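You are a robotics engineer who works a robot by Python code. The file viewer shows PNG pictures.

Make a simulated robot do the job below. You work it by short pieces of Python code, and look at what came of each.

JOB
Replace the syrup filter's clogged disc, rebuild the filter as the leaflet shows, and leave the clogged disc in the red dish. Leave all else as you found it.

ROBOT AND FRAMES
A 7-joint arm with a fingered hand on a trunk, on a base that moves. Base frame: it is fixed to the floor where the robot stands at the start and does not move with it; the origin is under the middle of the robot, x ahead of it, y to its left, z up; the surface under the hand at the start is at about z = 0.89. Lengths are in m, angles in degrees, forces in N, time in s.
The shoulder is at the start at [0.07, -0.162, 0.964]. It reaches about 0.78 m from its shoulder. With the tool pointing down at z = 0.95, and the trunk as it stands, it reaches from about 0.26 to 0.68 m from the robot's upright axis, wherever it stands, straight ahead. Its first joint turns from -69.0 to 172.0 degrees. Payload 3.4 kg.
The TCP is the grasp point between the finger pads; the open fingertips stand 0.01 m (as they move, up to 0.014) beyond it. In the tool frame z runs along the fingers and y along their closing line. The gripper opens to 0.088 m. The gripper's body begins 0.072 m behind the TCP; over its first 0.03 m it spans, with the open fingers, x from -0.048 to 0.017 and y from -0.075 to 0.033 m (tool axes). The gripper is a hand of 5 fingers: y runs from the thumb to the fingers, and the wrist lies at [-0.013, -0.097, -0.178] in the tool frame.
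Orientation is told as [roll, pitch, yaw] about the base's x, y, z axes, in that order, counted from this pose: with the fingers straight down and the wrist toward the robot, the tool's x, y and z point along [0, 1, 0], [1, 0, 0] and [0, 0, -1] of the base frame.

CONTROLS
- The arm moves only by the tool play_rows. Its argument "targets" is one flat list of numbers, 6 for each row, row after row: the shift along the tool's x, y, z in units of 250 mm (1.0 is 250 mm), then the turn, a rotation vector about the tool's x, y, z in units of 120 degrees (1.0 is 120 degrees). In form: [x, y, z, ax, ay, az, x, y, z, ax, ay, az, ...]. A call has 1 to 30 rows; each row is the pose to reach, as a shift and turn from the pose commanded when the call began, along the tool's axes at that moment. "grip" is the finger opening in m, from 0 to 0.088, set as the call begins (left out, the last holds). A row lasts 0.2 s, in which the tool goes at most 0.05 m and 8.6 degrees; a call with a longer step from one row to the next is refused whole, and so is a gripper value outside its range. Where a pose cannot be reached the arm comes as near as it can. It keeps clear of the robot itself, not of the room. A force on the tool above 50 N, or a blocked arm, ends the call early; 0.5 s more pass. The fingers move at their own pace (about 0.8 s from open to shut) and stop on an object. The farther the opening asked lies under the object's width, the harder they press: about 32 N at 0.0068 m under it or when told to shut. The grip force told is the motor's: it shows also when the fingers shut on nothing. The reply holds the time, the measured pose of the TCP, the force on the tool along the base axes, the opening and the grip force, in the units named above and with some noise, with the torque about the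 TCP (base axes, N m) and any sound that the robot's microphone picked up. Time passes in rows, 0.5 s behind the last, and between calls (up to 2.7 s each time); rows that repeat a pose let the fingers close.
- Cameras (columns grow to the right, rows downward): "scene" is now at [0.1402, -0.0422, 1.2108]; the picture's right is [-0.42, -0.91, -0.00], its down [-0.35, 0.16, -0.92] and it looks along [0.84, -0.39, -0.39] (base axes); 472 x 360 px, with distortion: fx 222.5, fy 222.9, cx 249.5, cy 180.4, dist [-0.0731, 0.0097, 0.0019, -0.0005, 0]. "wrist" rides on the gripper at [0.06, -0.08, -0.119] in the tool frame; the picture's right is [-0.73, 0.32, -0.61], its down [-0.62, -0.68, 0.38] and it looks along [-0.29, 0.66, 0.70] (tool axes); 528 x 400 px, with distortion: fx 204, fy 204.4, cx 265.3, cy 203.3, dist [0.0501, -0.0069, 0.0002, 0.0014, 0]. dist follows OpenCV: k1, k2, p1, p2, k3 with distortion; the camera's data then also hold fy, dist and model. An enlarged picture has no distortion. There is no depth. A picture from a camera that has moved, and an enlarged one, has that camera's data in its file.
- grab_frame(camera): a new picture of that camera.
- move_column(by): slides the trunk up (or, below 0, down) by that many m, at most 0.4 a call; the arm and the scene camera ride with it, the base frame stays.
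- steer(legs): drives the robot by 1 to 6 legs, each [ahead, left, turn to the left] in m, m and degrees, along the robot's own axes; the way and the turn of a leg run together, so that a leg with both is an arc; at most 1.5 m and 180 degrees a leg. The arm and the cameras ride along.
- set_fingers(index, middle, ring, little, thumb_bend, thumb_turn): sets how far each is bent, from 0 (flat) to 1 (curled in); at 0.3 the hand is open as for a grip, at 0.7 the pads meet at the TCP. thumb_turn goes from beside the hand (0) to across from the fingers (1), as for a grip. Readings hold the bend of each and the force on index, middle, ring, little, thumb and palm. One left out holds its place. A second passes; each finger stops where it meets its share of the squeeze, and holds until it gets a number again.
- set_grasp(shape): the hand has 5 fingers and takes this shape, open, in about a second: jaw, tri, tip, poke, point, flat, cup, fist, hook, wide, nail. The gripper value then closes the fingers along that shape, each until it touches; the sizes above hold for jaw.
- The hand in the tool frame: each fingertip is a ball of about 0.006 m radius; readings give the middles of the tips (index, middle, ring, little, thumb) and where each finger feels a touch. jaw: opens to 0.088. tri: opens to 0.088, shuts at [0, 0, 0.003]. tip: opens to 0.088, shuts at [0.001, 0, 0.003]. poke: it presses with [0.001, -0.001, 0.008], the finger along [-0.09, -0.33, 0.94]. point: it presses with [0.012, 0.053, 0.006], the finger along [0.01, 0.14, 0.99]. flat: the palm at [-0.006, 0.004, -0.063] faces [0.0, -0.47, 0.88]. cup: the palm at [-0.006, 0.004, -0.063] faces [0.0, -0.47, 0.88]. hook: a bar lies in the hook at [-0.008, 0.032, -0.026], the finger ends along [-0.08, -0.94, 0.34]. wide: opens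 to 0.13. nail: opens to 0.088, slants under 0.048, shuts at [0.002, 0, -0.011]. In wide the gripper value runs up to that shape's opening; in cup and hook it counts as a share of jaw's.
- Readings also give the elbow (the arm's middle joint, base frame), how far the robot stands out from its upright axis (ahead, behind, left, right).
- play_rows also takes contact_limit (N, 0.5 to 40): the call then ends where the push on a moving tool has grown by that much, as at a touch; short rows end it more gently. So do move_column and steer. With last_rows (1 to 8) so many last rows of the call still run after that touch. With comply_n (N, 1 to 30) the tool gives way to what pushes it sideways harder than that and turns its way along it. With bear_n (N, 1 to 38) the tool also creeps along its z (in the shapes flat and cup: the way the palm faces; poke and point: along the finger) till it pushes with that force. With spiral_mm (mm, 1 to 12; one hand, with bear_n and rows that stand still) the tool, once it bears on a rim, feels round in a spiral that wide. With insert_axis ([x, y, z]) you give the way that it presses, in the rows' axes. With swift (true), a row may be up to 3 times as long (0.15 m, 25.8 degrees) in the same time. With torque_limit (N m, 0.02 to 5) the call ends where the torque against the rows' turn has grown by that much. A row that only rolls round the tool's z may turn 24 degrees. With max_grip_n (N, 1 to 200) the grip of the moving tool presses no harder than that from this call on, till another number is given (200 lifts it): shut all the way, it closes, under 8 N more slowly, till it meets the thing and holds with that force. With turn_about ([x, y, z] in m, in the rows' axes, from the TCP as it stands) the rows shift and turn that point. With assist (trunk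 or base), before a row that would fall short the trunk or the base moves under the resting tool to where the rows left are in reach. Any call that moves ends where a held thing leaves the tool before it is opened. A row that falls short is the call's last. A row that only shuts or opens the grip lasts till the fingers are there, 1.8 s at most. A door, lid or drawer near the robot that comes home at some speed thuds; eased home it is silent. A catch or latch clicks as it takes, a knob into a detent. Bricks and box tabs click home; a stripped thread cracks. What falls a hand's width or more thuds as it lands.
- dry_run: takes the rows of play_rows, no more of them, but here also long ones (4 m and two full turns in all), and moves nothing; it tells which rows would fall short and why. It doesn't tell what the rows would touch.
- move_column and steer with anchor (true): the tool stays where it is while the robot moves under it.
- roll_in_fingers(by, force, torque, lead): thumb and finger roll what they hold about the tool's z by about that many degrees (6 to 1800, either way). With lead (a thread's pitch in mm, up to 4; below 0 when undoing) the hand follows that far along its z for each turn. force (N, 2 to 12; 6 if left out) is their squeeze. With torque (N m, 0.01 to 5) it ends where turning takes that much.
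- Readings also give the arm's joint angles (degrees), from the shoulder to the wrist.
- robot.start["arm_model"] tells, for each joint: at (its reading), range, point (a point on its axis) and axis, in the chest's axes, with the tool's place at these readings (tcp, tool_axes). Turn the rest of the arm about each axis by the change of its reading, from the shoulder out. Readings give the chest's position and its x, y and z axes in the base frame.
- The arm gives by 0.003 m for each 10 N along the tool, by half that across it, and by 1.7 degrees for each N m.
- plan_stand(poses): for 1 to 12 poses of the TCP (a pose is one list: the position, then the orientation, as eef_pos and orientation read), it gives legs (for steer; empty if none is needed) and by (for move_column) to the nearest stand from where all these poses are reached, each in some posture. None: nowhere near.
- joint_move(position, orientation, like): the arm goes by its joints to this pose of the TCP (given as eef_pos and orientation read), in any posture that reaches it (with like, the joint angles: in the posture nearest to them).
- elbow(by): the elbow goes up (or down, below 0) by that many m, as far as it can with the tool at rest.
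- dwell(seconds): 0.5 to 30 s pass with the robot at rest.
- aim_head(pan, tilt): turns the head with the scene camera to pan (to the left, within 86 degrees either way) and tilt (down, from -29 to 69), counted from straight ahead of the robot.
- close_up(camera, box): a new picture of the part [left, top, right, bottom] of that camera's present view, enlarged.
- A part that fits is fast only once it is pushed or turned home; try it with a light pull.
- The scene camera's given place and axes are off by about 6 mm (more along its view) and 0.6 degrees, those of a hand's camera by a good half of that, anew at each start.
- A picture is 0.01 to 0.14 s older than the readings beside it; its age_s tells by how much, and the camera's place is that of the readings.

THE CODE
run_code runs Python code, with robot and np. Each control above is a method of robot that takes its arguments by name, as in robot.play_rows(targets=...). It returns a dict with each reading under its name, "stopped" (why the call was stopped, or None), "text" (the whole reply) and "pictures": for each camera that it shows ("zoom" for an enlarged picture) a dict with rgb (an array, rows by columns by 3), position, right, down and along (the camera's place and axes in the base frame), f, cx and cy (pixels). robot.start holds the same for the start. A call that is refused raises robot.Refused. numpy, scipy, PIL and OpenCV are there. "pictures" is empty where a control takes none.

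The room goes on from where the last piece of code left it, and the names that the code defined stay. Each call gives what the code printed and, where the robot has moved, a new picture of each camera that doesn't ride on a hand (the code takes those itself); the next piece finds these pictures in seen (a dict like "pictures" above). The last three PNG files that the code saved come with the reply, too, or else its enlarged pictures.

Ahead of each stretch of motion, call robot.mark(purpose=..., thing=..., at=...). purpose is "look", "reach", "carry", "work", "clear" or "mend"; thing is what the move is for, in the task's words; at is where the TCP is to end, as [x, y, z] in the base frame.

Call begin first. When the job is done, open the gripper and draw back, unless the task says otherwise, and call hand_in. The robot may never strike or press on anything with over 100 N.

Request:
begin()

```text
The code runs in /workdir/runs/start0.
time: 0.0
eef_pos: [0.5484, 0.0205, 1.0696]
orientation: [0.0, 0.0, 0.0]
ft_force: [-0.2, -0.3, -0.6]
moment: [0.02, -0.03, 0.0]
opening: 0.0878
grasp_force: 0.1
shape: jaw
bend: [0.3, 0.3, 0.3, 0.3, 0.3, 0.97]
finger forces: [0.1, 0.0, 0.0, 0.1, 0.1, 0.0]
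fingertips: [[0.0052, 0.049, 0.0017], [-0.0088, 0.0499, 0.0027], [-0.0229, 0.0496, -0.0005], [-0.0352, 0.0479, -0.0156], [0.0, -0.0499, 0.0011]]
joint angles: [134.7, 10.4, -104.4, 68.5, -78.1, 80.8, -123.8]
elbow: [0.2949, -0.1894, 1.1746]
trunk travel left (down, up): [-0.45, 0.49]
robot x, y, heading: [0.0014, -0.0025, -0.0]
stands out: [0.612, 0.261, 0.261, 0.263]
chest position: [0.0019, -0.001, 0.9633]
chest axes: [[1.0, 0.0, -0.0009], [0.0, 1.0, 0.0009], [0.0009, -0.0009, 1.0]]
head pan, tilt: [-24.7, 22.6]
at 0 s; pictures: scene
```

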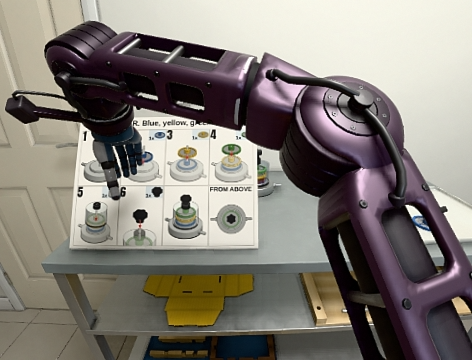

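```python
import numpy as np
from PIL import Image
print(robot.start.keys())
print(robot.start['arm_model'])
r=robot.grab_frame(camera='wrist')
p=r['pictures']['wrist']
print({k:v for k,v in p.items() if k!='rgb'})
Image.fromarray(p['rgb']).resize((1056,800),Image.LANCZOS).save('w.png')
r=robot.close_up(camera='scene',box=[60,105,290,260])
p=r['pictures']['zoom']
print(p['rgb'].shape,{k:v for k,v in p.items() if k!='rgb'})
Image.fromarray(p['rgb']).save('z.png')
```

```text
dict_keys(['stopped', 'text', 'time', 'eef_pos', 'orientation', 'ft_force', 'moment', 'opening', 'grasp_force', 'shape', 'bend', 'finger forces', 'fingertips', 'joint angles', 'elbow', 'trunk travel left (down, up)', 'robot x, y, heading', 'stands out', 'chest position', 'chest axes', 'head pan, tilt', 'pictures', 'arm_model'])
{'at': [134.67, 10.38, -104.43, 68.48, -78.05, 80.78, -123.81], 'range': [[-66.0, 170.0], [-23.0, 147.0], [-147.0, 147.0], [2.0, 144.0], [-164.0, 164.0], [-81.0, 81.0], [-172.0, 172.0]], 'point': [[0.0692, -0.0942, 0.0001], [0.0692, -0.1608, 0.0002], [0.1339, -0.1774, 0.0644], [0.2936, -0.1891, 0.2125], [0.3537, -0.1353, 0.2484], [0.4486, 0.0103, 0.2844], [0.4818, 0.0103, 0.2405]], 'axis': [[0.0, -1.0, 0.0009], [0.7037, -0.0006, -0.7105], [0.6989, -0.1796, 0.6923], [-0.6496, 0.2458, 0.7195], [0.5348, 0.8203, 0.2026], [-0.6632, 0.5561, -0.501], [0.6025, -0.0005, -0.7981]], 'slides': [False, False, False, False, False, False, False], 'tcp': [0.5457, 0.0228, 0.1066], 'tool_axes': [[-0.0001, 1.0, -0.0007], [1.0, 0.0001, 0.0009], [0.0009, -0.0007, -1.0]]}
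{'position': array([0.4677, 0.0803, 1.189 ]), 'right': array([ 0.3245, -0.7266,  0.6056]), 'down': array([-0.6819, -0.6234, -0.3826]), 'along': array([ 0.6555, -0.2888, -0.6977]), 'f': 204.0, 'cx': 265.3, 'cy': 203.3, 'fy': 204.4, 'dist': array([ 0.0501, -0.0069,  0.0002,  0.0014,  0.    ]), 'model': 'radial', 'age_s': 0.041}
(357, 472, 3) {'position': array([ 0.1402, -0.0422,  1.2108]), 'right': array([-4.184e-01, -9.083e-01, -5.000e-04]), 'down': array([-0.3502,  0.1618, -0.9226]), 'along': array([ 0.838 , -0.3858, -0.3858]), 'f': 432.6, 'cx': 392.2, 'cy': 175.1, 'age_s': 0.029}
at 0 s; pictures: w.png, z.png
```

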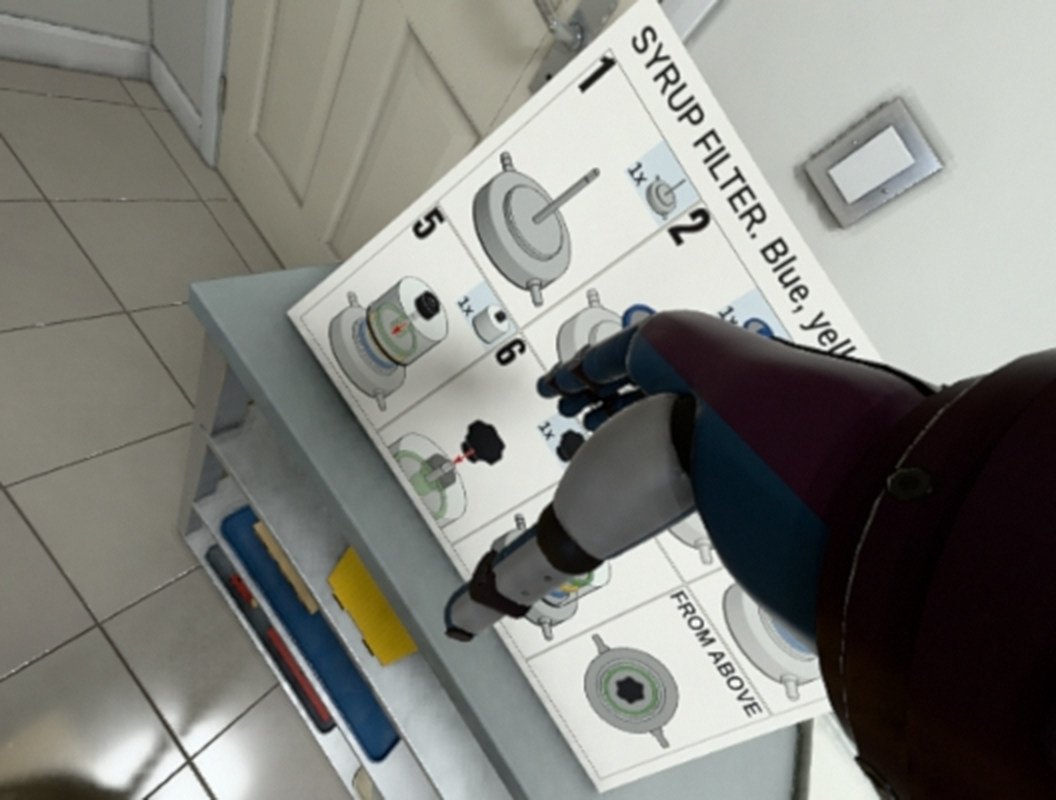

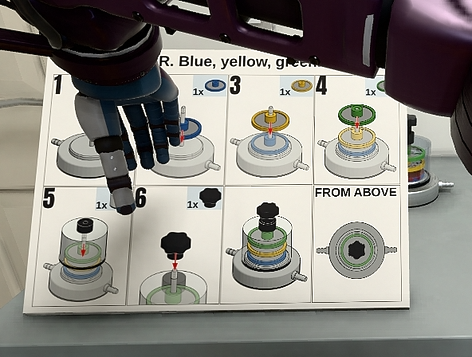

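```python
def cu(cam,box,name,scale=2):
    r=robot.close_up(camera=cam,box=box)
    p=r['pictures']['zoom']
    im=Image.fromarray(p['rgb'])
    im=im.resize((int(im.width*scale),int(im.height*scale)),Image.LANCZOS)
    im.save(name)
    return p
a=cu('scene',[160,115,260,190],'a.png')
b=cu('scene',[160,180,260,255],'b.png')
c=cu('scene',[70,180,170,255],'c.png')
```

```text
at 0 s; pictures: a.png, b.png, c.png
```

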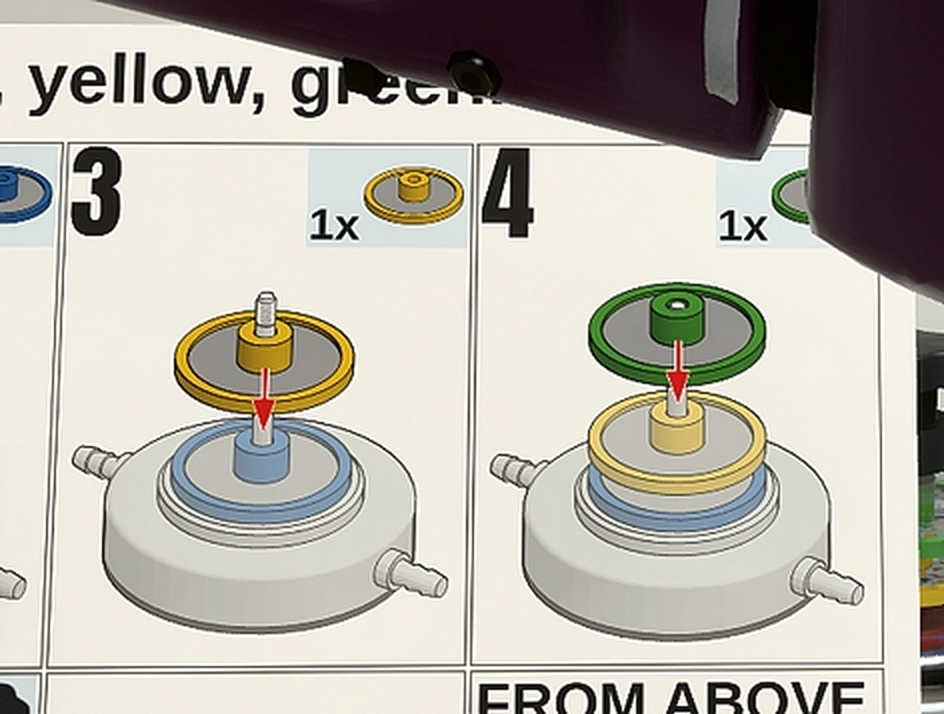

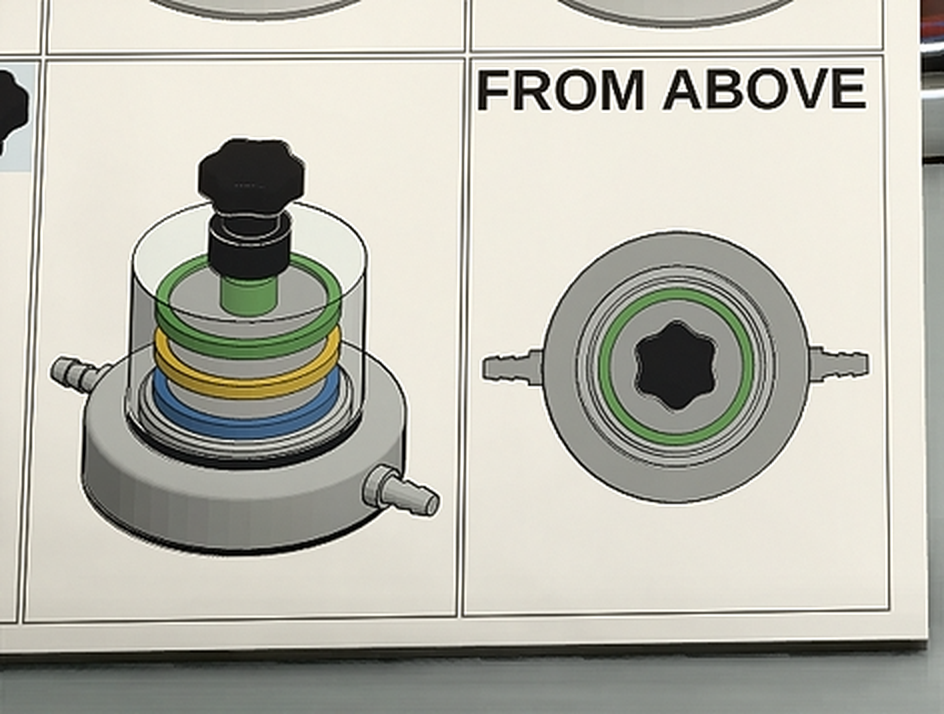

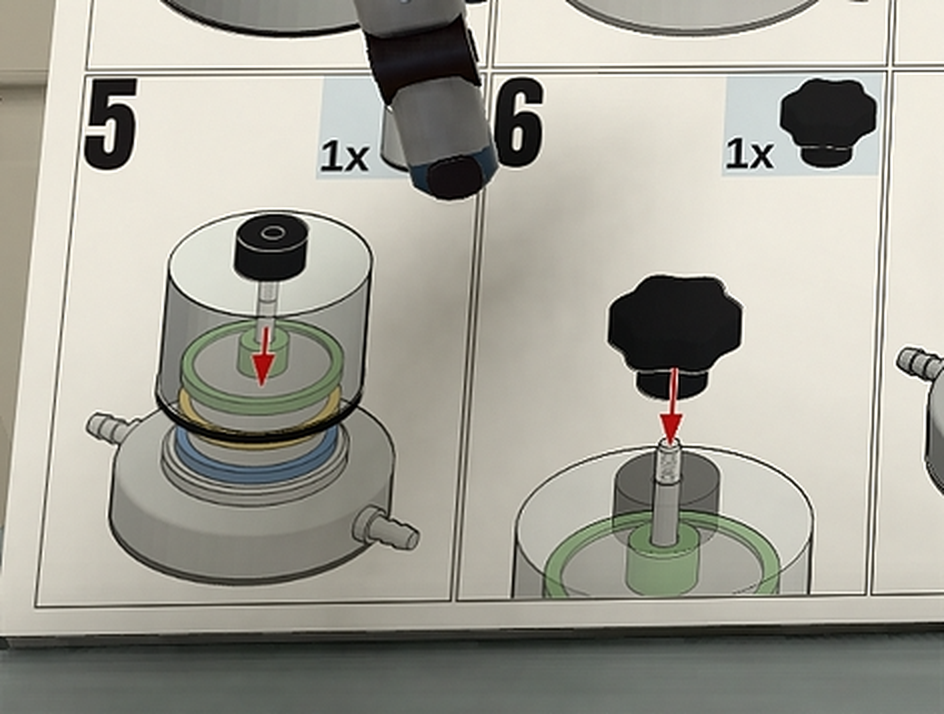

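```python
a=cu('scene',[225,135,305,205],'a.png')
b=cu('scene',[372,170,472,270],'b.png')
c=cu('scene',[110,115,210,190],'c.png')
```

```text
at 0 s; pictures: a.png, b.png, c.png
```

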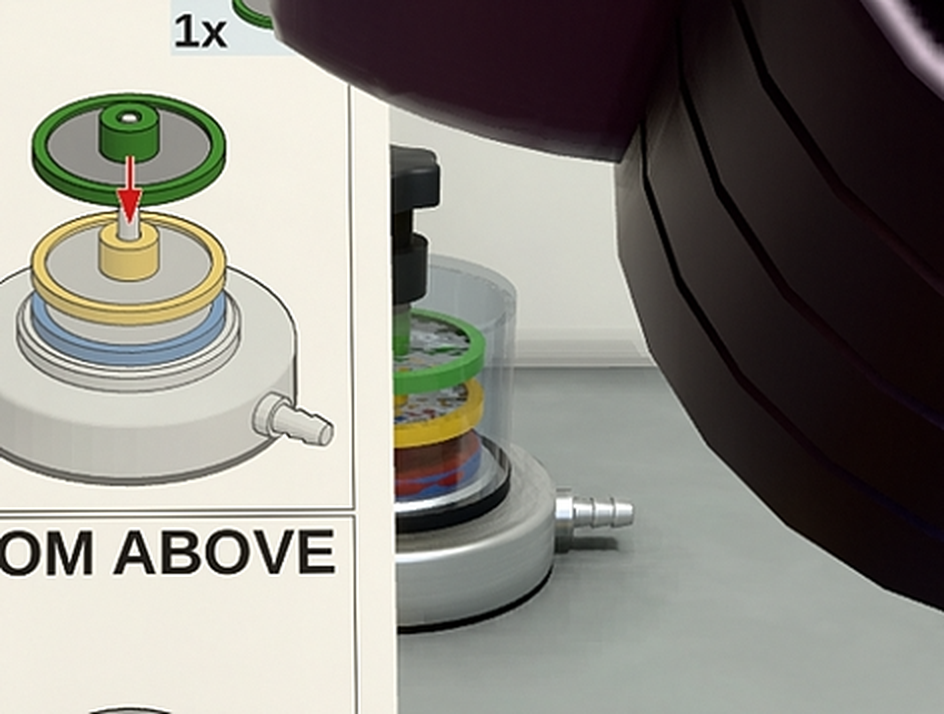

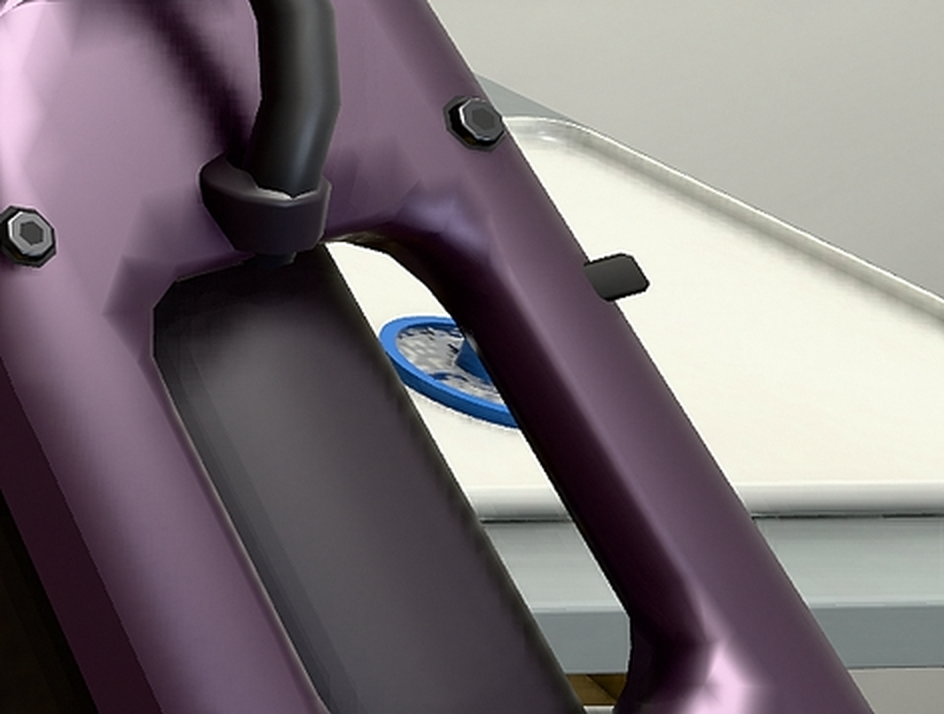

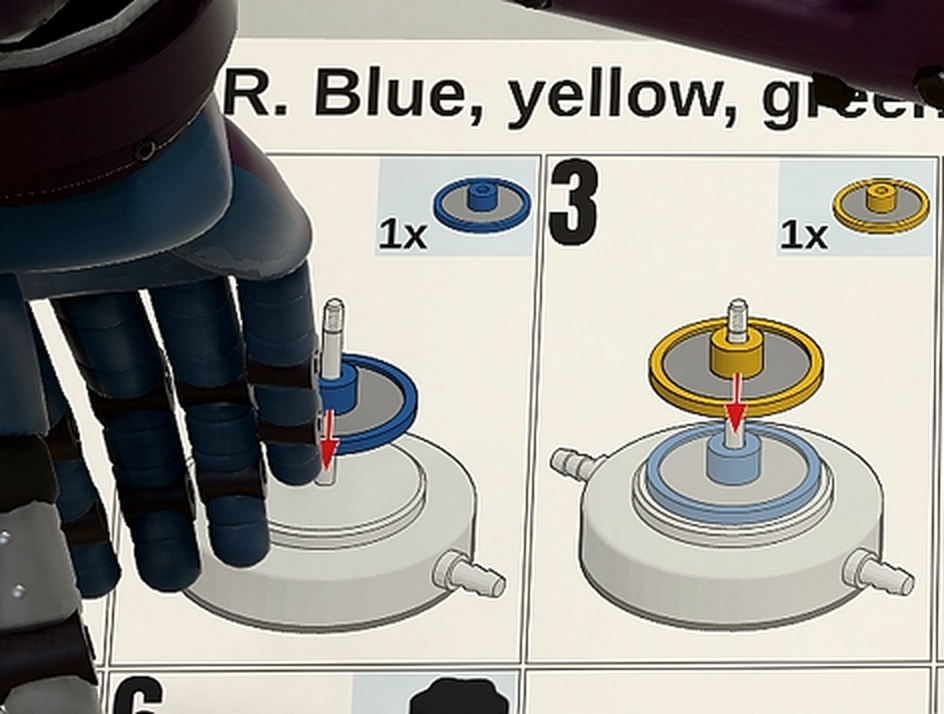

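```python
import cv2
from scipy.spatial.transform import Rotation as Rot
def ray(p,u,v):
    if 'dist' in p and p.get('dist') is not None:
        K=np.array([[p['f'],0,p['cx']],[0,p.get('fy',p['f']),p['cy']],[0,0,1.]])
        x,y=cv2.undistortPointsIter(np.array([[[u,v]]],float),K,np.array(p['dist'],float),None,None,(3,100,1e-9))[0,0]
    else:
        x=(u-p['cx'])/p['f']; y=(v-p['cy'])/p['f']
    d=np.array(p['along'])+x*np.array(p['right'])+y*np.array(p['down'])
    return np.array(p['position'],float),d/np.linalg.norm(d)
def onz(p,u,v,z):
    o,d=ray(p,u,v); return o+d*(z-o[2])/d[2]
def proj(p,X):
    X=np.atleast_2d(np.array(X,float))-np.array(p['position'])
    x=X@np.array(p['right'])/(X@np.array(p['along'])); y=X@np.array(p['down'])/(X@np.array(p['along']))
    if 'dist' in p and p.get('dist') is not None:
        k1,k2,p1,p2,k3=p['dist']; r2=x*x+y*y; g=1+k1*r2+k2*r2**2+k3*r2**3
        x,y=x*g+2*p1*x*y+p2*(r2+2*x*x), y*g+p1*(r2+2*y*y)+2*p2*x*y
    return np.stack([p['f']*x+p['cx'],p.get('fy',p['f'])*y+p['cy']],1)
def tri(*rays):
    A=np.zeros((3,3));b=np.zeros(3)
    for o,d in rays:
        M=np.eye(3)-np.outer(d,d);A+=M;b+=M@o
    X=np.linalg.solve(A,b)
    return X,[float(np.linalg.norm(np.cross(X-o,d))) for o,d in rays]
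np.set_printoptions(precision=4,suppress=True,linewidth=150)
S0=robot.grab_frame(camera='scene')['pictures']['scene']
W0=robot.grab_frame(camera='wrist')['pictures']['wrist']
print('leaf BL',tri(ray(S0,69.5,248),ray(W0,144,156)))
print('leaf BR',tri(ray(S0,258,247),ray(W0,300.5,396)))
print('table corner',tri(ray(S0,41.5,262),ray(W0,95.5,143)))
for z in (0.8,0.85,0.89):
    print(z,'filter',onz(S0,257,190,z),'disc',onz(S0,421,221,z),'edge',onz(S0,41.5,262,z),onz(S0,310,259,z),onz(S0,470,253,z),'back',onz(S0,275,170,z))
Image.fromarray(S0['rgb']).resize((1416,1080),Image.LANCZOS).save('a.png')
```

```text
leaf BL (array([0.6646, 0.1698, 0.8823]), [0.001072710441635287, 0.0010727104416351555])
leaf BR (array([ 0.4954, -0.2282,  0.8855]), [0.0032583770106534857, 0.003258377010653291])
table corner (array([0.6356, 0.2174, 0.8811]), [0.0007447496246093129, 0.0007447496246092037])
0.8 filter [ 0.921  -0.4375  0.8   ] disc [ 0.4576 -0.8397  0.8   ] edge [0.7575 0.2823 0.8   ] [ 0.4834 -0.3744  0.8   ] [ 0.294  -0.7979  0.8   ] back [ 1.1067 -0.6387  0.8   ]
0.85 filter [ 0.8259 -0.3894  0.85  ] disc [ 0.419  -0.7426  0.85  ] edge [0.6824 0.2428 0.85  ] [ 0.4416 -0.334   0.85  ] [ 0.2753 -0.7059  0.85  ] back [ 0.9891 -0.5661  0.85  ]
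0.89 filter [ 0.7499 -0.3509  0.89  ] disc [ 0.3881 -0.665   0.89  ] edge [0.6223 0.2112 0.89  ] [ 0.4082 -0.3016  0.89  ] [ 0.2603 -0.6323  0.89  ] back [ 0.895 -0.508  0.89 ]
at 0 s; pictures: a.png
```

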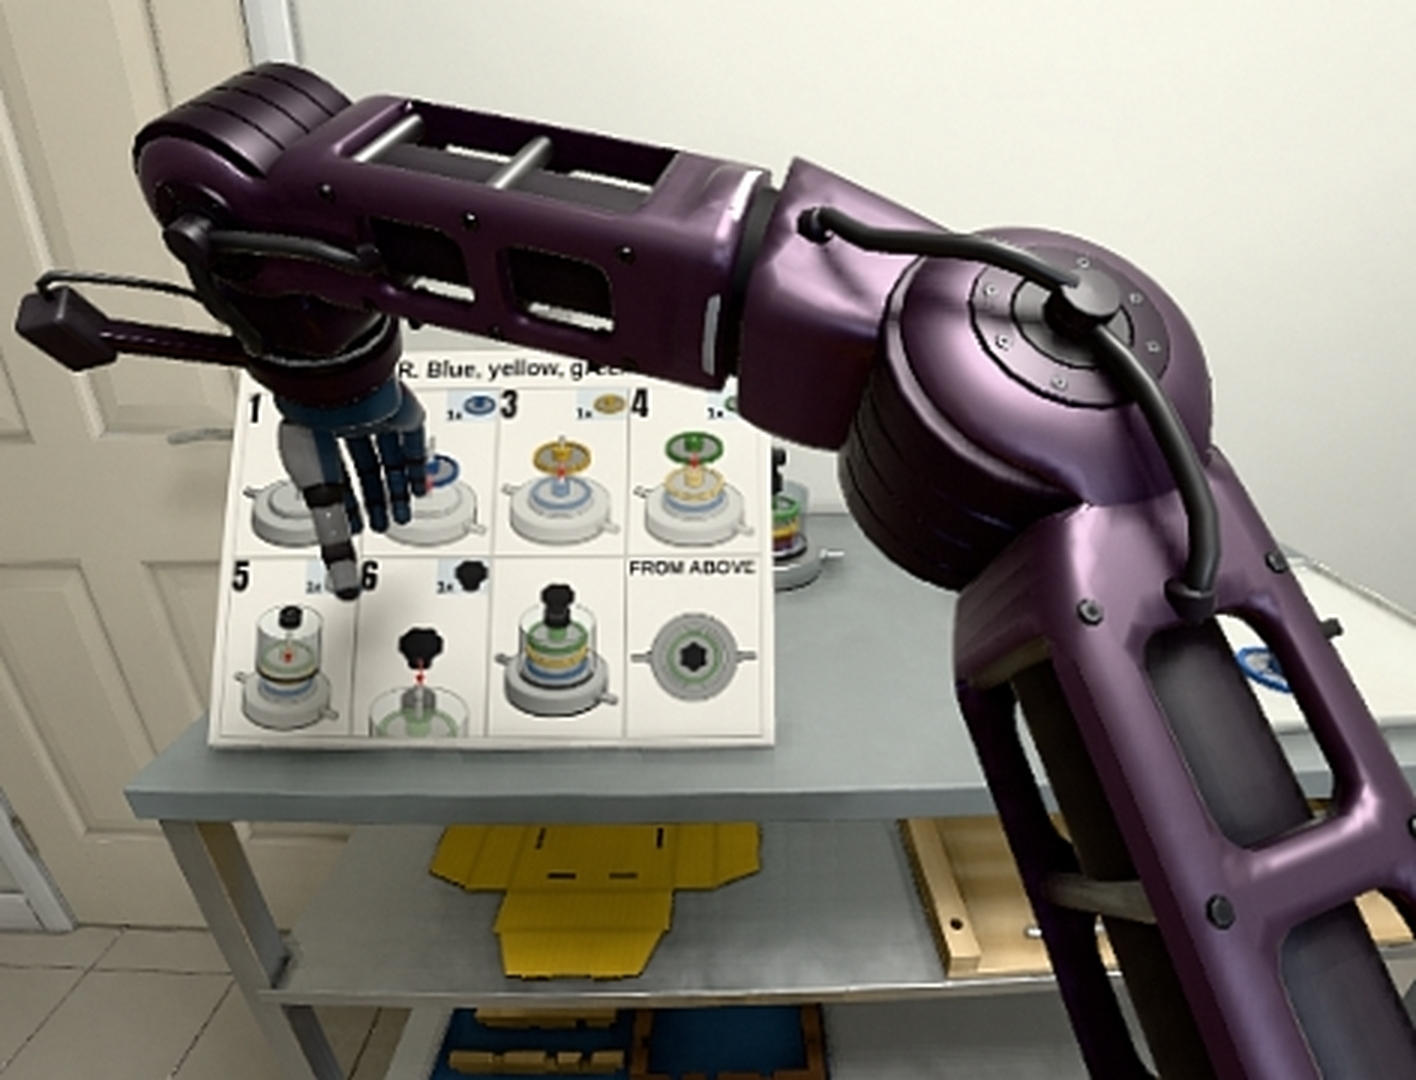

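```python
print('digit1',tri(ray(S0,255/3,409/3),ray(W0,595/2,73/2)))
print('digit5',tri(ray(S0,241/3,576/3),ray(W0,427/2,223/2)))
print('knob6',tri(ray(S0,421/3,646/3),ray(W0,484/2,443/2)))
print('above',tri(ray(S0,693/3,656/3),ray(W0,630/2,689/2)))
A=np.array([0.6646,0.1698,0.8823]);B=np.array([0.4954,-0.2282,0.8855]);C=tri(ray(S0,255/3,409/3),ray(W0,595/2,73/2))[0]
n=np.cross(B-A,C-A);n/=np.linalg.norm(n);print(n)
def onplane(p,u,v,P,n):
    o,d=ray(p,u,v);return o+d*((P-o)@n)/(d@n)
TL=onplane(S0,243/3,352/3,A,n);TR=onplane(S0,768/3,352/3,A,n);print(TL,TR)
h=np.radians(-23);N=np.array([np.cos(h),np.sin(h),0]);L=np.array([-np.sin(h),np.cos(h),0])
for nm,X in dict(A=A,B=B,TL=TL,TR=TR,f=onz(S0,257,190,0.885),d=onz(S0,421,221,0.885)).items(): print(nm,X@N,X@L,X[2])
print(robot.plan_stand(poses=[[0.76,-0.36,1.05,0,0,-23],[0.76,-0.36,0.93,0,0,-23],[0.39,-0.67,0.9,0,0,-23]]))
```

```text
digit1 (array([0.7885, 0.1052, 1.1101]), [0.0011961184399761236, 0.0011961184399758747])
digit5 (array([0.7218, 0.1304, 0.9916]), [0.0006294992035732763, 0.000629499203573271])
knob6 (array([0.6354, 0.003 , 0.9462]), [0.001985186131944425, 0.0019851861319443854])
above (array([ 0.5498, -0.1861,  0.9394]), [0.003186267116429387, 0.003186267116429674])
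[-0.7836  0.3373  0.5218]
[0.8192 0.1112 1.1523] [ 0.641  -0.2904  1.1444]
A 0.5454213799870132 0.41598163211019573 0.8823
B 0.5451829479215913 -0.01649100650426064 0.8855
TL 0.7105987766523313 0.4224168268560195 1.1523063049401236
TR 0.7035111437048244 -0.016854967619036987 1.1443645199780406
f 0.838027645725045 -0.03067043492281408 0.885
d 0.6243838660581219 -0.46792257844856405 0.885
{'stopped': None, 'text': 'legs: [[0.15, -0.075, 0.0]]\nby: 0.2', 'legs': [[0.15, -0.075, 0.0]], 'by': 0.2, 'pictures': {}}
at 0 s; pictures: scene
```

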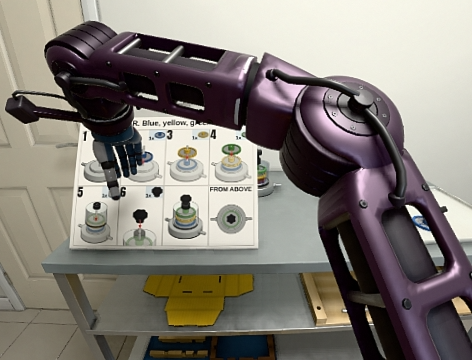

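```python
from scipy.optimize import least_squares
AM=robot.start['arm_model']
q0=np.array(AM['at']);PT=np.array(AM['point']);AX=np.array(AM['axis']);AX/=np.linalg.norm(AX,axis=1)[:,None]
RG=np.array(AM['range']);T0=np.array(AM['tcp']);RT0=np.array(AM['tool_axes']).T
R0=np.array([[0,1,0],[1,0,0],[0,0,-1.]]).T
def ori2R(o): return Rot.from_euler('xyz',o,degrees=True).as_matrix()@R0
def R2ori(R): return Rot.from_matrix(R@R0.T).as_euler('xyz',degrees=True)
def fk(q):
    R=np.eye(3);t=np.zeros(3);pts=[]
    for i in range(7):
        pts.append(R@PT[i]+t)
        Ri=Rot.from_rotvec(AX[i]*np.radians(q[i]-q0[i])).as_matrix()
        t=R@(PT[i]-Ri@PT[i])+t;R=R@Ri
    return R@T0+t,R@RT0,np.array(pts)
mid=RG.mean(1);half=(RG[:,1]-RG[:,0])/2
def ik(pc,Rc,qs=None,w=0.003):
    qs=q0 if qs is None else qs
    def f(q):
        p,R,_=fk(q)
        return np.r_[(p-pc),0.2*Rot.from_matrix(R@Rc.T).as_rotvec(),w*((q-mid)/half)**3]
    s=least_squares(f,np.clip(qs,RG[:,0]+.1,RG[:,1]-.1),bounds=(RG[:,0],RG[:,1]),x_scale=50)
    return s.x,np.linalg.norm(s.fun[:6])
def NL(n_,l_,z): return n_*N+l_*L+np.array([0,0,z])
def test(stand,pose,qs=None):
    n_,l_,hd,zc=stand
    Rb=Rot.from_euler('z',hd-23,degrees=True).as_matrix();c=NL(n_,l_,zc)
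    P=NL(*pose[:3]);R=ori2R([0,0,pose[3]-23])
    q,e=ik(Rb.T@(P-c),Rb.T@R,qs)
    pts=fk(q)[2]@Rb.T+c
    return q,e,np.array([pts[3]@N,pts[3]@L,pts[3][2]])
for stand in [(0.2,-0.25,23,1.2),(0.2,-0.2,23,1.2),(0.2,-0.2,35,1.2),(0.2,-0.2,35,1.28),(0.2,-0.15,23,1.25)]:
    print(stand)
    for pose in [(0.84,-0.03,0.93,60),(0.84,-0.03,1.12,60),(0.84,-0.03,0.93,80),(0.84,-0.03,1.12,80),(0.7,-0.25,0.9,45),(0.624,-0.468,0.9,20),(0.624,-0.468,0.9,60),(0.85,-0.4,0.9,20)]:
        q,e,el=test(stand,pose);print('  ',pose,np.round(q),round(e,4),el)
```

```text
(0.2, -0.25, 23, 1.2)
   (0.84, -0.03, 0.93, 60) [  87.   19. -107.   58.  -90.   35. -172.] 0.0176 [ 0.6325 -0.325   1.1772]
   (0.84, -0.03, 1.12, 60) [ 100.   22.  -91.   61.  -90.   59. -172.] 0.0227 [ 0.6302 -0.3371  1.254 ]
   (0.84, -0.03, 0.93, 80) [  95.   20. -124.   70.  -90.   20. -172.] 0.0623 [ 0.6343 -0.3337  1.2126]
   (0.84, -0.03, 1.12, 80) [ 104.   27.  -99.   74.  -90.   48. -172.] 0.0744 [ 0.6292 -0.3655  1.2679]
   (0.7, -0.25, 0.9, 45) [  69.   67.  -92.  119. -134.   47. -134.] 0.0 [ 0.5606 -0.5677  1.1478]
   (0.624, -0.468, 0.9, 20) [  66.  107. -103.  133. -150.   33. -118.] 0.0001 [ 0.3876 -0.6744  1.2211]
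   (0.624, -0.468, 0.9, 60) [ -13.  116.  -46.  119. -139.  -14. -145.] 0.0 [ 0.4806 -0.6163  1.3111]
   (0.85, -0.4, 0.9, 20) [  75.   70.  -94.   85. -113.   37. -149.] 0.0 [ 0.554  -0.5787  1.1633]
(0.2, -0.2, 23, 1.2)
   (0.84, -0.03, 0.93, 60) [  89.   28. -110.   67.  -90.   33. -172.] 0.0158 [ 0.6365 -0.3207  1.1864]
   (0.84, -0.03, 1.12, 60) [ 101.   30.  -90.   69.  -90.   60. -172.] 0.0219 [ 0.632  -0.3338  1.2526]
   (0.84, -0.03, 0.93, 80) [  99.   26. -130.   77.  -90.   16. -172.] 0.0609 [ 0.6354 -0.3178  1.229 ]
   (0.84, -0.03, 1.12, 80) [ 106.   34. -101.   81.  -90.   49. -172.] 0.0755 [ 0.6265 -0.3565  1.2708]
   (0.7, -0.25, 0.9, 45) [  65.   75.  -88.  120. -129.   42. -143.] 0.0 [ 0.529  -0.5519  1.1564]
   (0.624, -0.468, 0.9, 20) [  61.  113. -101.  127. -141.   22. -129.] 0.0001 [ 0.3652 -0.626   1.2409]
   (0.624, -0.468, 0.9, 60) [ -14.  118.  -53.  111. -140.  -26. -146.] 0.0 [ 0.4806 -0.563   1.3182]
   (0.85, -0.4, 0.9, 20) [  71.   74.  -90.   82. -104.   35. -162.] 0.0001 [ 0.5366 -0.5463  1.1636]
(0.2, -0.2, 35, 1.2)
   (0.84, -0.03, 0.93, 60) [  90.   46. -111.   75.  -90.   33. -172.] 0.0064 [ 0.6572 -0.3258  1.1922]
   (0.84, -0.03, 1.12, 60) [ 102.   48.  -91.   77.  -90.   62. -172.] 0.0125 [ 0.6521 -0.3375  1.2477]
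   (0.84, -0.03, 0.93, 80) [ 105.   42. -138.   84.  -90.   15. -172.] 0.052 [ 0.6555 -0.3127  1.2424]
   (0.84, -0.03, 1.12, 80) [ 110.   51. -103.   88.  -90.   52. -172.] 0.0679 [ 0.645  -0.3561  1.267 ]
   (0.7, -0.25, 0.9, 45) [  12.   94.  -44.  125. -136.   32. -132.] 0.0001 [ 0.5426 -0.5343  1.2068]
   (0.624, -0.468, 0.9, 20) [  67.  128. -113.  125. -139.   15. -134.] 0.0001 [ 0.3648 -0.5965  1.2574]
   (0.624, -0.468, 0.9, 60) [   9.  119.  -86.  110. -137.  -32. -152.] 0.0 [ 0.497  -0.535   1.3236]
   (0.85, -0.4, 0.9, 20) [  -2.   93.  -27.   86.  -97.   25. -162.] 0.0001 [ 0.5472 -0.5306  1.2003]
(0.2, -0.2, 35, 1.28)
   (0.84, -0.03, 0.93, 60) [  83.   41. -116.   68.  -90.   22. -172.] 0.009 [ 0.656  -0.3026  1.237 ]
   (0.84, -0.03, 1.12, 60) [  98.   49.  -99.   79.  -90.   50. -172.] 0.0081 [ 0.6541 -0.3412  1.3058]
   (0.84, -0.03, 0.93, 80) [  95.   37. -142.   76.  -90.    4. -172.] 0.0494 [ 0.659  -0.2828  1.2812]
   (0.84, -0.03, 1.12, 80) [ 111.   49. -122.   89.  -90.   35. -172.] 0.0604 [ 0.6468 -0.3483  1.3458]
   (0.7, -0.25, 0.9, 45) [  -2.   81.  -35.  115. -147.   30. -133.] 0.0001 [ 0.5394 -0.5278  1.2143]
   (0.624, -0.468, 0.9, 20) [  92.  126. -137.  116. -147.   17. -138.] 0.0001 [ 0.3631 -0.6008  1.2538]
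   (0.624, -0.468, 0.9, 60) [  16.  105.  -93.  100. -133.  -29. -160.] 0.0001 [ 0.5115 -0.5516  1.3294]
   (0.85, -0.4, 0.9, 20) [  44.   83.  -82.   76. -100.   16. -162.] 0.0002 [ 0.5634 -0.5115  1.2349]
(0.2, -0.15, 23, 1.25)
   (0.84, -0.03, 0.93, 60) [  88.   33. -118.   70.  -90.   24. -172.] 0.0182 [ 0.6346 -0.2989  1.2262]
   (0.84, -0.03, 1.12, 60) [  99.   39.  -97.   78.  -90.   53. -172.] 0.0213 [ 0.6285 -0.3311  1.2881]
   (0.84, -0.03, 0.93, 80) [  99.   27. -143.   78.  -90.    4. -172.] 0.0593 [ 0.6359 -0.2779  1.2726]
   (0.84, -0.03, 1.12, 80) [ 110.   40. -115.   89.  -90.   38. -172.] 0.0742 [ 0.6192 -0.341   1.3255]
   (0.7, -0.25, 0.9, 45) [  54.   79.  -86.  113. -131.   30. -148.] 0.0 [ 0.508  -0.5178  1.2012]
   (0.624, -0.468, 0.9, 20) [  68.  110. -116.  113. -141.   10. -135.] 0.0001 [ 0.3692 -0.5776  1.269 ]
   (0.624, -0.468, 0.9, 60) [ -23.  109.  -51.   96. -143.  -33. -148.] 0.0 [ 0.4874 -0.5271  1.3191]
   (0.85, -0.4, 0.9, 20) [  76.   73. -109.   73.  -91.   21. -172.] 0.0066 [ 0.5401 -0.493   1.2136]
at 0 s; pictures: none, as the robot has not moved
```

```python
qf=np.array([80,45,-90,75,90,-40,0.])
for stand in [(0.2,-0.25,23,1.2),(0.2,-0.2,35,1.22),(0.2,-0.25,35,1.22),(0.2,-0.25,45,1.22),(0.2,-0.3,45,1.22)]:
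    print(stand)
    for pose in [(0.84,-0.03,0.93,80),(0.84,-0.03,1.14,80),(0.84,-0.03,1.01,110),(0.7,-0.25,0.9,70),(0.624,-0.468,0.9,20),(0.624,-0.468,0.9,60),(0.85,-0.4,0.9,50)]:
        q,e,el=test(stand,pose,qf);print('  ',pose,np.round(q),round(e,4),el)
```

```text
(0.2, -0.25, 23, 1.2)
   (0.84, -0.03, 0.93, 80) [ 77.   6. -69.  20.  97. -60. -53.] 0.0004 [ 0.6097 -0.258   1.1425]
   (0.84, -0.03, 1.14, 80) [101.   4. -81.  14. 110. -76. -47.] 0.0026 [ 0.6036 -0.246   1.2625]
   (0.84, -0.03, 1.01, 110) [ 87.   4. -73.  12. 109. -78. -82.] 0.0288 [ 0.609  -0.2429  1.1933]
   (0.7, -0.25, 0.9, 70) [ 57.  66. -74. 111.  76. -44.  -5.] 0.0 [ 0.5521 -0.5704  1.1254]
   (0.624, -0.468, 0.9, 20) [ 28. 108. -74. 133.  13. -28.  85.] 0.0001 [ 0.4221 -0.6593  1.263 ]
   (0.624, -0.468, 0.9, 60) [ 53. 105. -89. 119. 114. -23. -48.] 0.0 [ 0.4063 -0.6689  1.2335]
   (0.85, -0.4, 0.9, 50) [ 55.  65. -62.  71.  98. -48. -33.] 0.0 [ 0.5536 -0.5682  1.1242]
(0.2, -0.2, 35, 1.22)
   (0.84, -0.03, 0.93, 80) [ 70.  42. -75.  58.  99. -53. -38.] 0.0 [ 0.649  -0.3089  1.1432]
   (0.84, -0.03, 1.14, 80) [104.  43. -96.  60. 115. -66. -31.] 0.0001 [ 0.6533 -0.3121  1.2768]
   (0.84, -0.03, 1.01, 110) [ 87.  31. -91.  31. 127. -78. -80.] 0.0003 [ 0.6548 -0.2428  1.204 ]
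   (0.7, -0.25, 0.9, 70) [ 16.  90. -47. 113.  89. -26. -18.] 0.0 [ 0.5459 -0.5313  1.2072]
   (0.624, -0.468, 0.9, 20) [  55.  122. -113.  123.  -10.  -12.  101.] 0.0 [ 0.406  -0.5882  1.2925]
   (0.624, -0.468, 0.9, 60) [  86.  126. -119.  108.  124.  -37.  -71.] 0.0 [ 0.3687 -0.6016  1.2181]
   (0.85, -0.4, 0.9, 50) [  1.  75.  -8.  67. 106. -50. -48.] 0.0 [ 0.5443 -0.5185  1.1378]
(0.2, -0.25, 35, 1.22)
   (0.84, -0.03, 0.93, 80) [ 72.  32. -74.  48.  97. -53. -39.] 0.0 [ 0.6471 -0.3072  1.1419]
   (0.84, -0.03, 1.14, 80) [102.  34. -94.  50. 114. -66. -31.] 0.0001 [ 0.6526 -0.3112  1.2758]
   (0.84, -0.03, 1.01, 110) [ 86.  18. -81.  13. 119. -81. -84.] 0.0068 [ 0.6358 -0.2252  1.2025]
   (0.7, -0.25, 0.9, 70) [ 27.  81. -51. 114.  75. -35.  -4.] 0.0 [ 0.5608 -0.5623  1.1672]
   (0.624, -0.468, 0.9, 20) [  42.  116. -103.  131.  -15.  -25.  111.] 0.0 [ 0.4501 -0.6244  1.2991]
   (0.624, -0.468, 0.9, 60) [  75.  120. -116.  116.  120.  -24.  -61.] 0.0 [ 0.4015 -0.647   1.2418]
   (0.85, -0.4, 0.9, 50) [ 11.  76. -21.  74. 100. -45. -37.] 0.0 [ 0.5545 -0.5602  1.1404]
(0.2, -0.25, 45, 1.22)
   (0.84, -0.03, 0.93, 80) [ 67.  50. -72.  61.  97. -51. -33.] 0.0 [ 0.6633 -0.3224  1.1439]
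   (0.84, -0.03, 1.14, 80) [105.  51. -97.  62. 112. -65. -26.] 0.0001 [ 0.668 -0.325  1.274]
   (0.84, -0.03, 1.01, 110) [ 86.  41. -89.  36. 126. -75. -75.] 0.0002 [ 0.6683 -0.2646  1.2038]
   (0.7, -0.25, 0.9, 70) [ 13.  99. -53. 117.  74. -14.   5.] 0.0 [ 0.589  -0.5252  1.2469]
   (0.624, -0.468, 0.9, 20) [  55.  128. -120.  129.  -26.  -20.  119.] 0.0001 [ 0.4429 -0.6018  1.3063]
   (0.624, -0.468, 0.9, 60) [  80.  134. -121.  114.  125.  -28.  -70.] 0.0001 [ 0.3901 -0.6231  1.2397]
   (0.85, -0.4, 0.9, 50) [ 63.  95. -98.  75. 141. -28. -58.] 0.0001 [ 0.5808 -0.5353  1.2167]
(0.2, -0.3, 45, 1.22)
   (0.84, -0.03, 0.93, 80) [ 70.  40. -72.  50.  95. -52. -34.] 0.0 [ 0.6594 -0.3193  1.1421]
   (0.84, -0.03, 1.14, 80) [103.  42. -95.  52. 111. -66. -27.] 0.0001 [ 0.6652 -0.3226  1.2743]
   (0.84, -0.03, 1.01, 110) [ 85.  26. -77.  13. 115. -80. -81.] 0.0045 [ 0.6442 -0.2358  1.202 ]
   (0.7, -0.25, 0.9, 70) [ 16.  89. -47. 117.  65. -27.  13.] 0.0 [ 0.5995 -0.5641  1.1997]
   (0.624, -0.468, 0.9, 20) [  40.  119. -110.  136.  -24.  -34.  125.] 0.0001 [ 0.4993 -0.6281  1.3108]
   (0.624, -0.468, 0.9, 60) [  3. 118. -87. 122.  81.  31.  -5.] 0.0 [ 0.5626 -0.5699  1.3392]
   (0.85, -0.4, 0.9, 50) [ 40.  92. -74.  81. 126. -25. -41.] 0.0001 [ 0.5925 -0.573   1.2149]
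at 0 s; pictures: none, as the robot has not moved
```

```python
robot.mark(purpose='reach',thing='filter knob',at=[0.548,0.02,1.34])
r=robot.move_column(by=0.27);print(r['text'])
def shot(cam,name=None,scale=2):
    p=robot.grab_frame(camera=cam)['pictures'][cam]
    if name:
        im=Image.fromarray(p['rgb']);im.resize((im.width*scale,im.height*scale),Image.LANCZOS).save(name)
    return p
S1=shot('scene','a.png',3);W1=shot('wrist','b.png')
```

```text
time: 3.8
eef_pos: [0.548, 0.0201, 1.3385]
orientation: [0.0, 0.1, 0.0]
ft_force: [-0.6, 1.0, -0.4]
moment: [-0.03, 0.02, -0.01]
opening: 0.0878
grasp_force: 0.0
shape: jaw
bend: [0.3, 0.3, 0.3, 0.3, 0.3, 0.97]
finger forces: [0.1, 0.0, 0.0, 0.0, 0.0, 0.0]
fingertips: [[0.0052, 0.049, 0.0017], [-0.0088, 0.0499, 0.0027], [-0.0229, 0.0496, -0.0005], [-0.0352, 0.0479, -0.0156], [0.0, -0.0499, 0.0011]]
joint angles: [134.7, 10.4, -104.4, 68.3, -77.9, 80.9, -124.0]
elbow: [0.2933, -0.1903, 1.4429]
trunk travel left (down, up): [-0.72, 0.22]
robot x, y, heading: [0.0014, -0.0025, -0.0]
stands out: [0.612, 0.261, 0.261, 0.263]
chest position: [0.0002, -0.002, 1.2324]
chest axes: [[1.0, 0.0, -0.001], [0.0, 1.0, 0.0009], [0.001, -0.0009, 1.0]]
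head pan, tilt: [-24.7, 22.6]
at 4 s; pictures: scene, a.png, b.png
```

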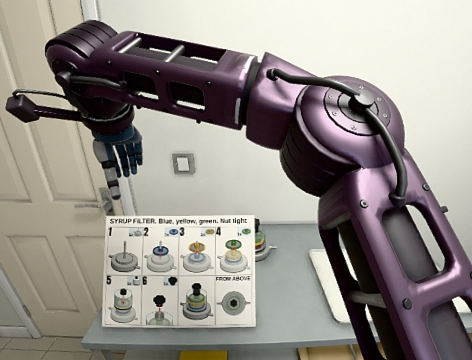

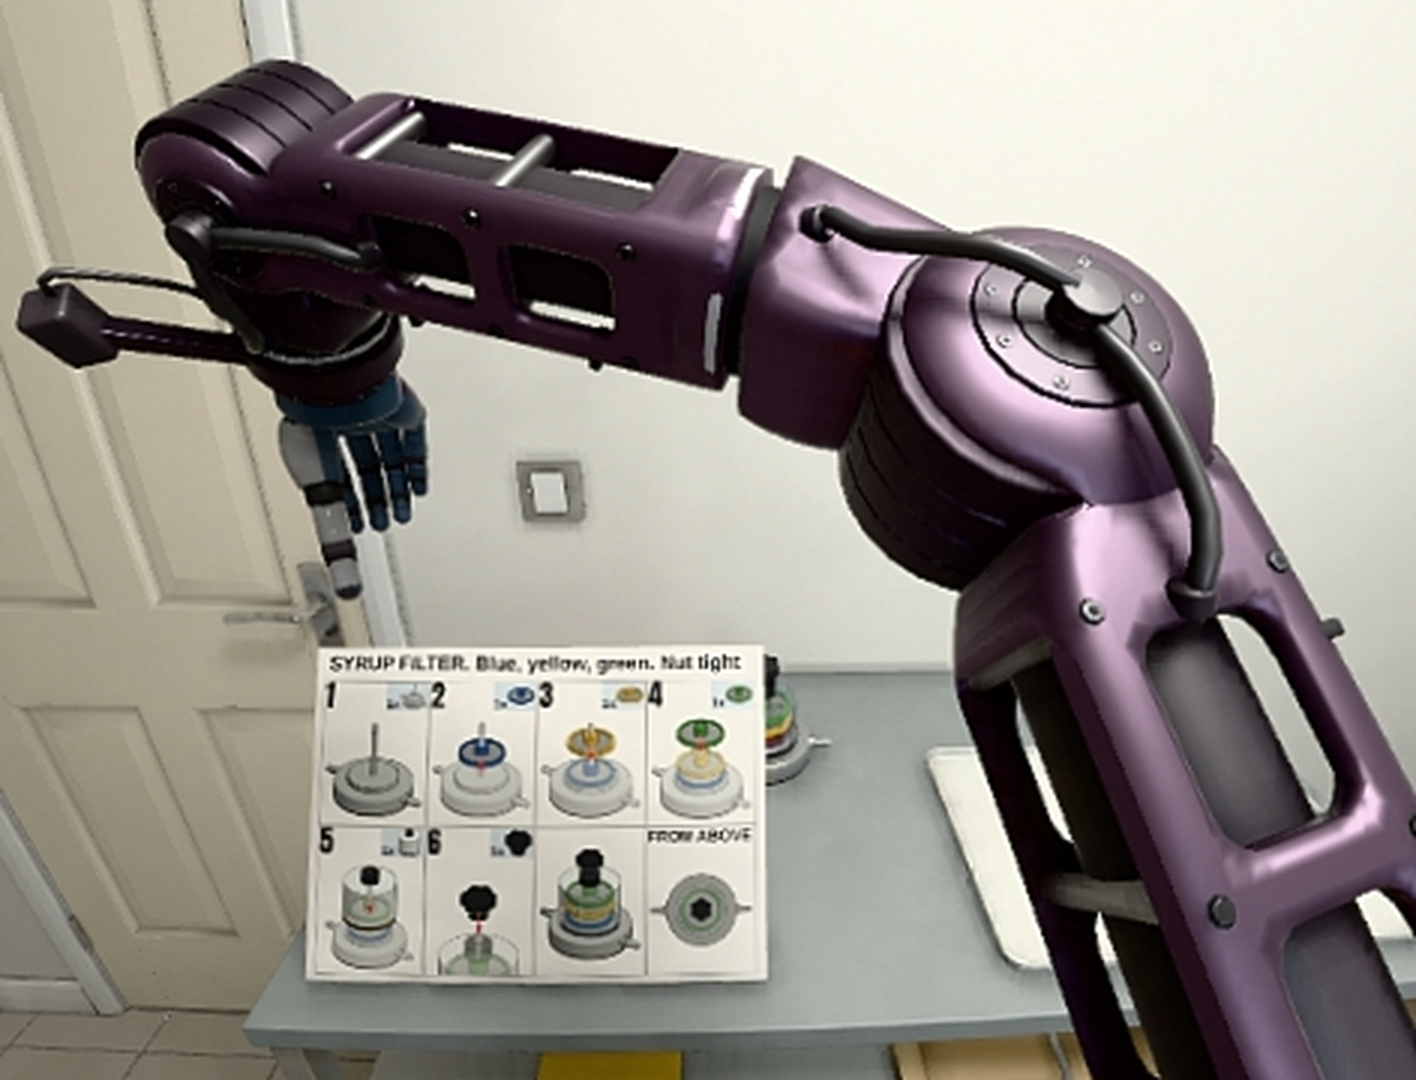

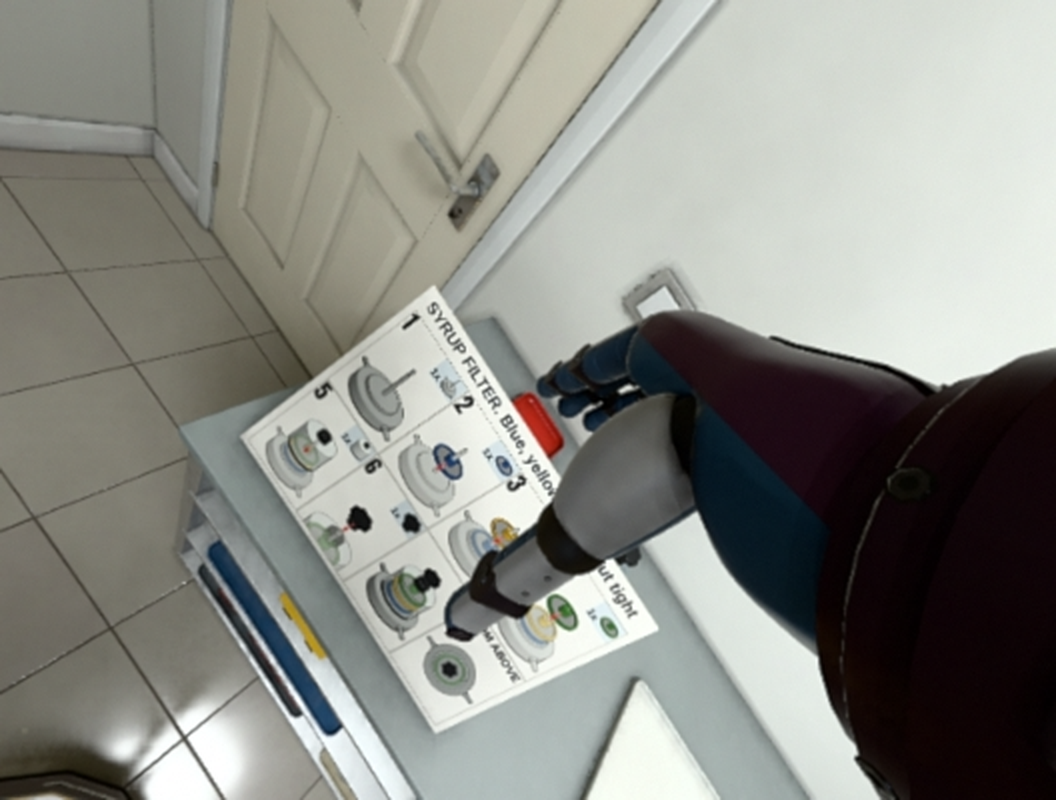

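```python
def nl(X): X=np.array(X);return np.array([X@N,X@L,X[2]])
ZT=0.883
for nm,(u,v) in dict(d1=(530,393),d2=(563,447),d3=(514,400),d4=(550,458)).items(): print(nm,nl(onz(W1,u/2,v/2,ZT+0.015)))
print('back',nl(onz(W1,495/2,320/2,ZT)),nl(onz(W1,760/2,735/2,ZT)),nl(onz(S1,870/3,672/3,ZT)))
print('tray',nl(onz(W1,638/2,680/2,ZT+.01)),nl(onz(S1,928/3,750/3,ZT+.01)),nl(onz(S1,1012/3,965/3,ZT+.01)))
X,e=tri(ray(W1,434/2,286/2),ray(S1,319/3,647/3));print('TL',nl(X),e)
X,e=tri(ray(W1,658/2,629/2),ray(S1,765/3,645/3));print('TR',nl(X),e)
X,e=tri(ray(W1,630/2,555/2),ray(S1,767/3,664/3));print('knob',nl(X),e)
for z in(0.15,0.25,0.35): print(z,[np.round(onz(W1,u/2,v/2,z)[:2],3) for u,v in[(0,778),(70,772),(125,795)]])
a=cu('wrist',[225,170,325,245],'a.png')
b=cu('wrist',[0,340,80,400],'b.png')
c=cu('scene',[95,205,275,335],'c.png')
```

```text
d1 [0.9938 0.2724 0.898 ]
d2 [0.9893 0.1462 0.898 ]
d3 [0.9455 0.2771 0.898 ]
d4 [0.9424 0.1466 0.898 ]
back [1.0406 0.4418 0.883 ] [ 1.0318 -0.5634  0.883 ] [ 1.0297 -0.203   0.883 ]
tray [ 0.8371 -0.2408  0.893 ] [ 0.8316 -0.2403  0.893 ] [ 0.5331 -0.2383  0.893 ]
TL [0.6963 0.4142 1.1445] [0.0004960564448759784, 0.0004960564448759662]
TR [ 0.7015 -0.0177  1.1403] [0.0023324318795559197, 0.002332431879555749]
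knob [ 0.8637 -0.0295  1.0111] [0.0008671487757389872, 0.0008671487757391627]
0.15 [array([0.233, 0.13 ]), array([0.263, 0.05 ]), array([ 0.258, -0.053])]
0.25 [array([0.251, 0.127]), array([0.278, 0.052]), array([ 0.274, -0.043])]
0.35 [array([0.269, 0.123]), array([0.294, 0.054]), array([ 0.29 , -0.032])]
at 4 s; pictures: a.png, b.png, c.png
```

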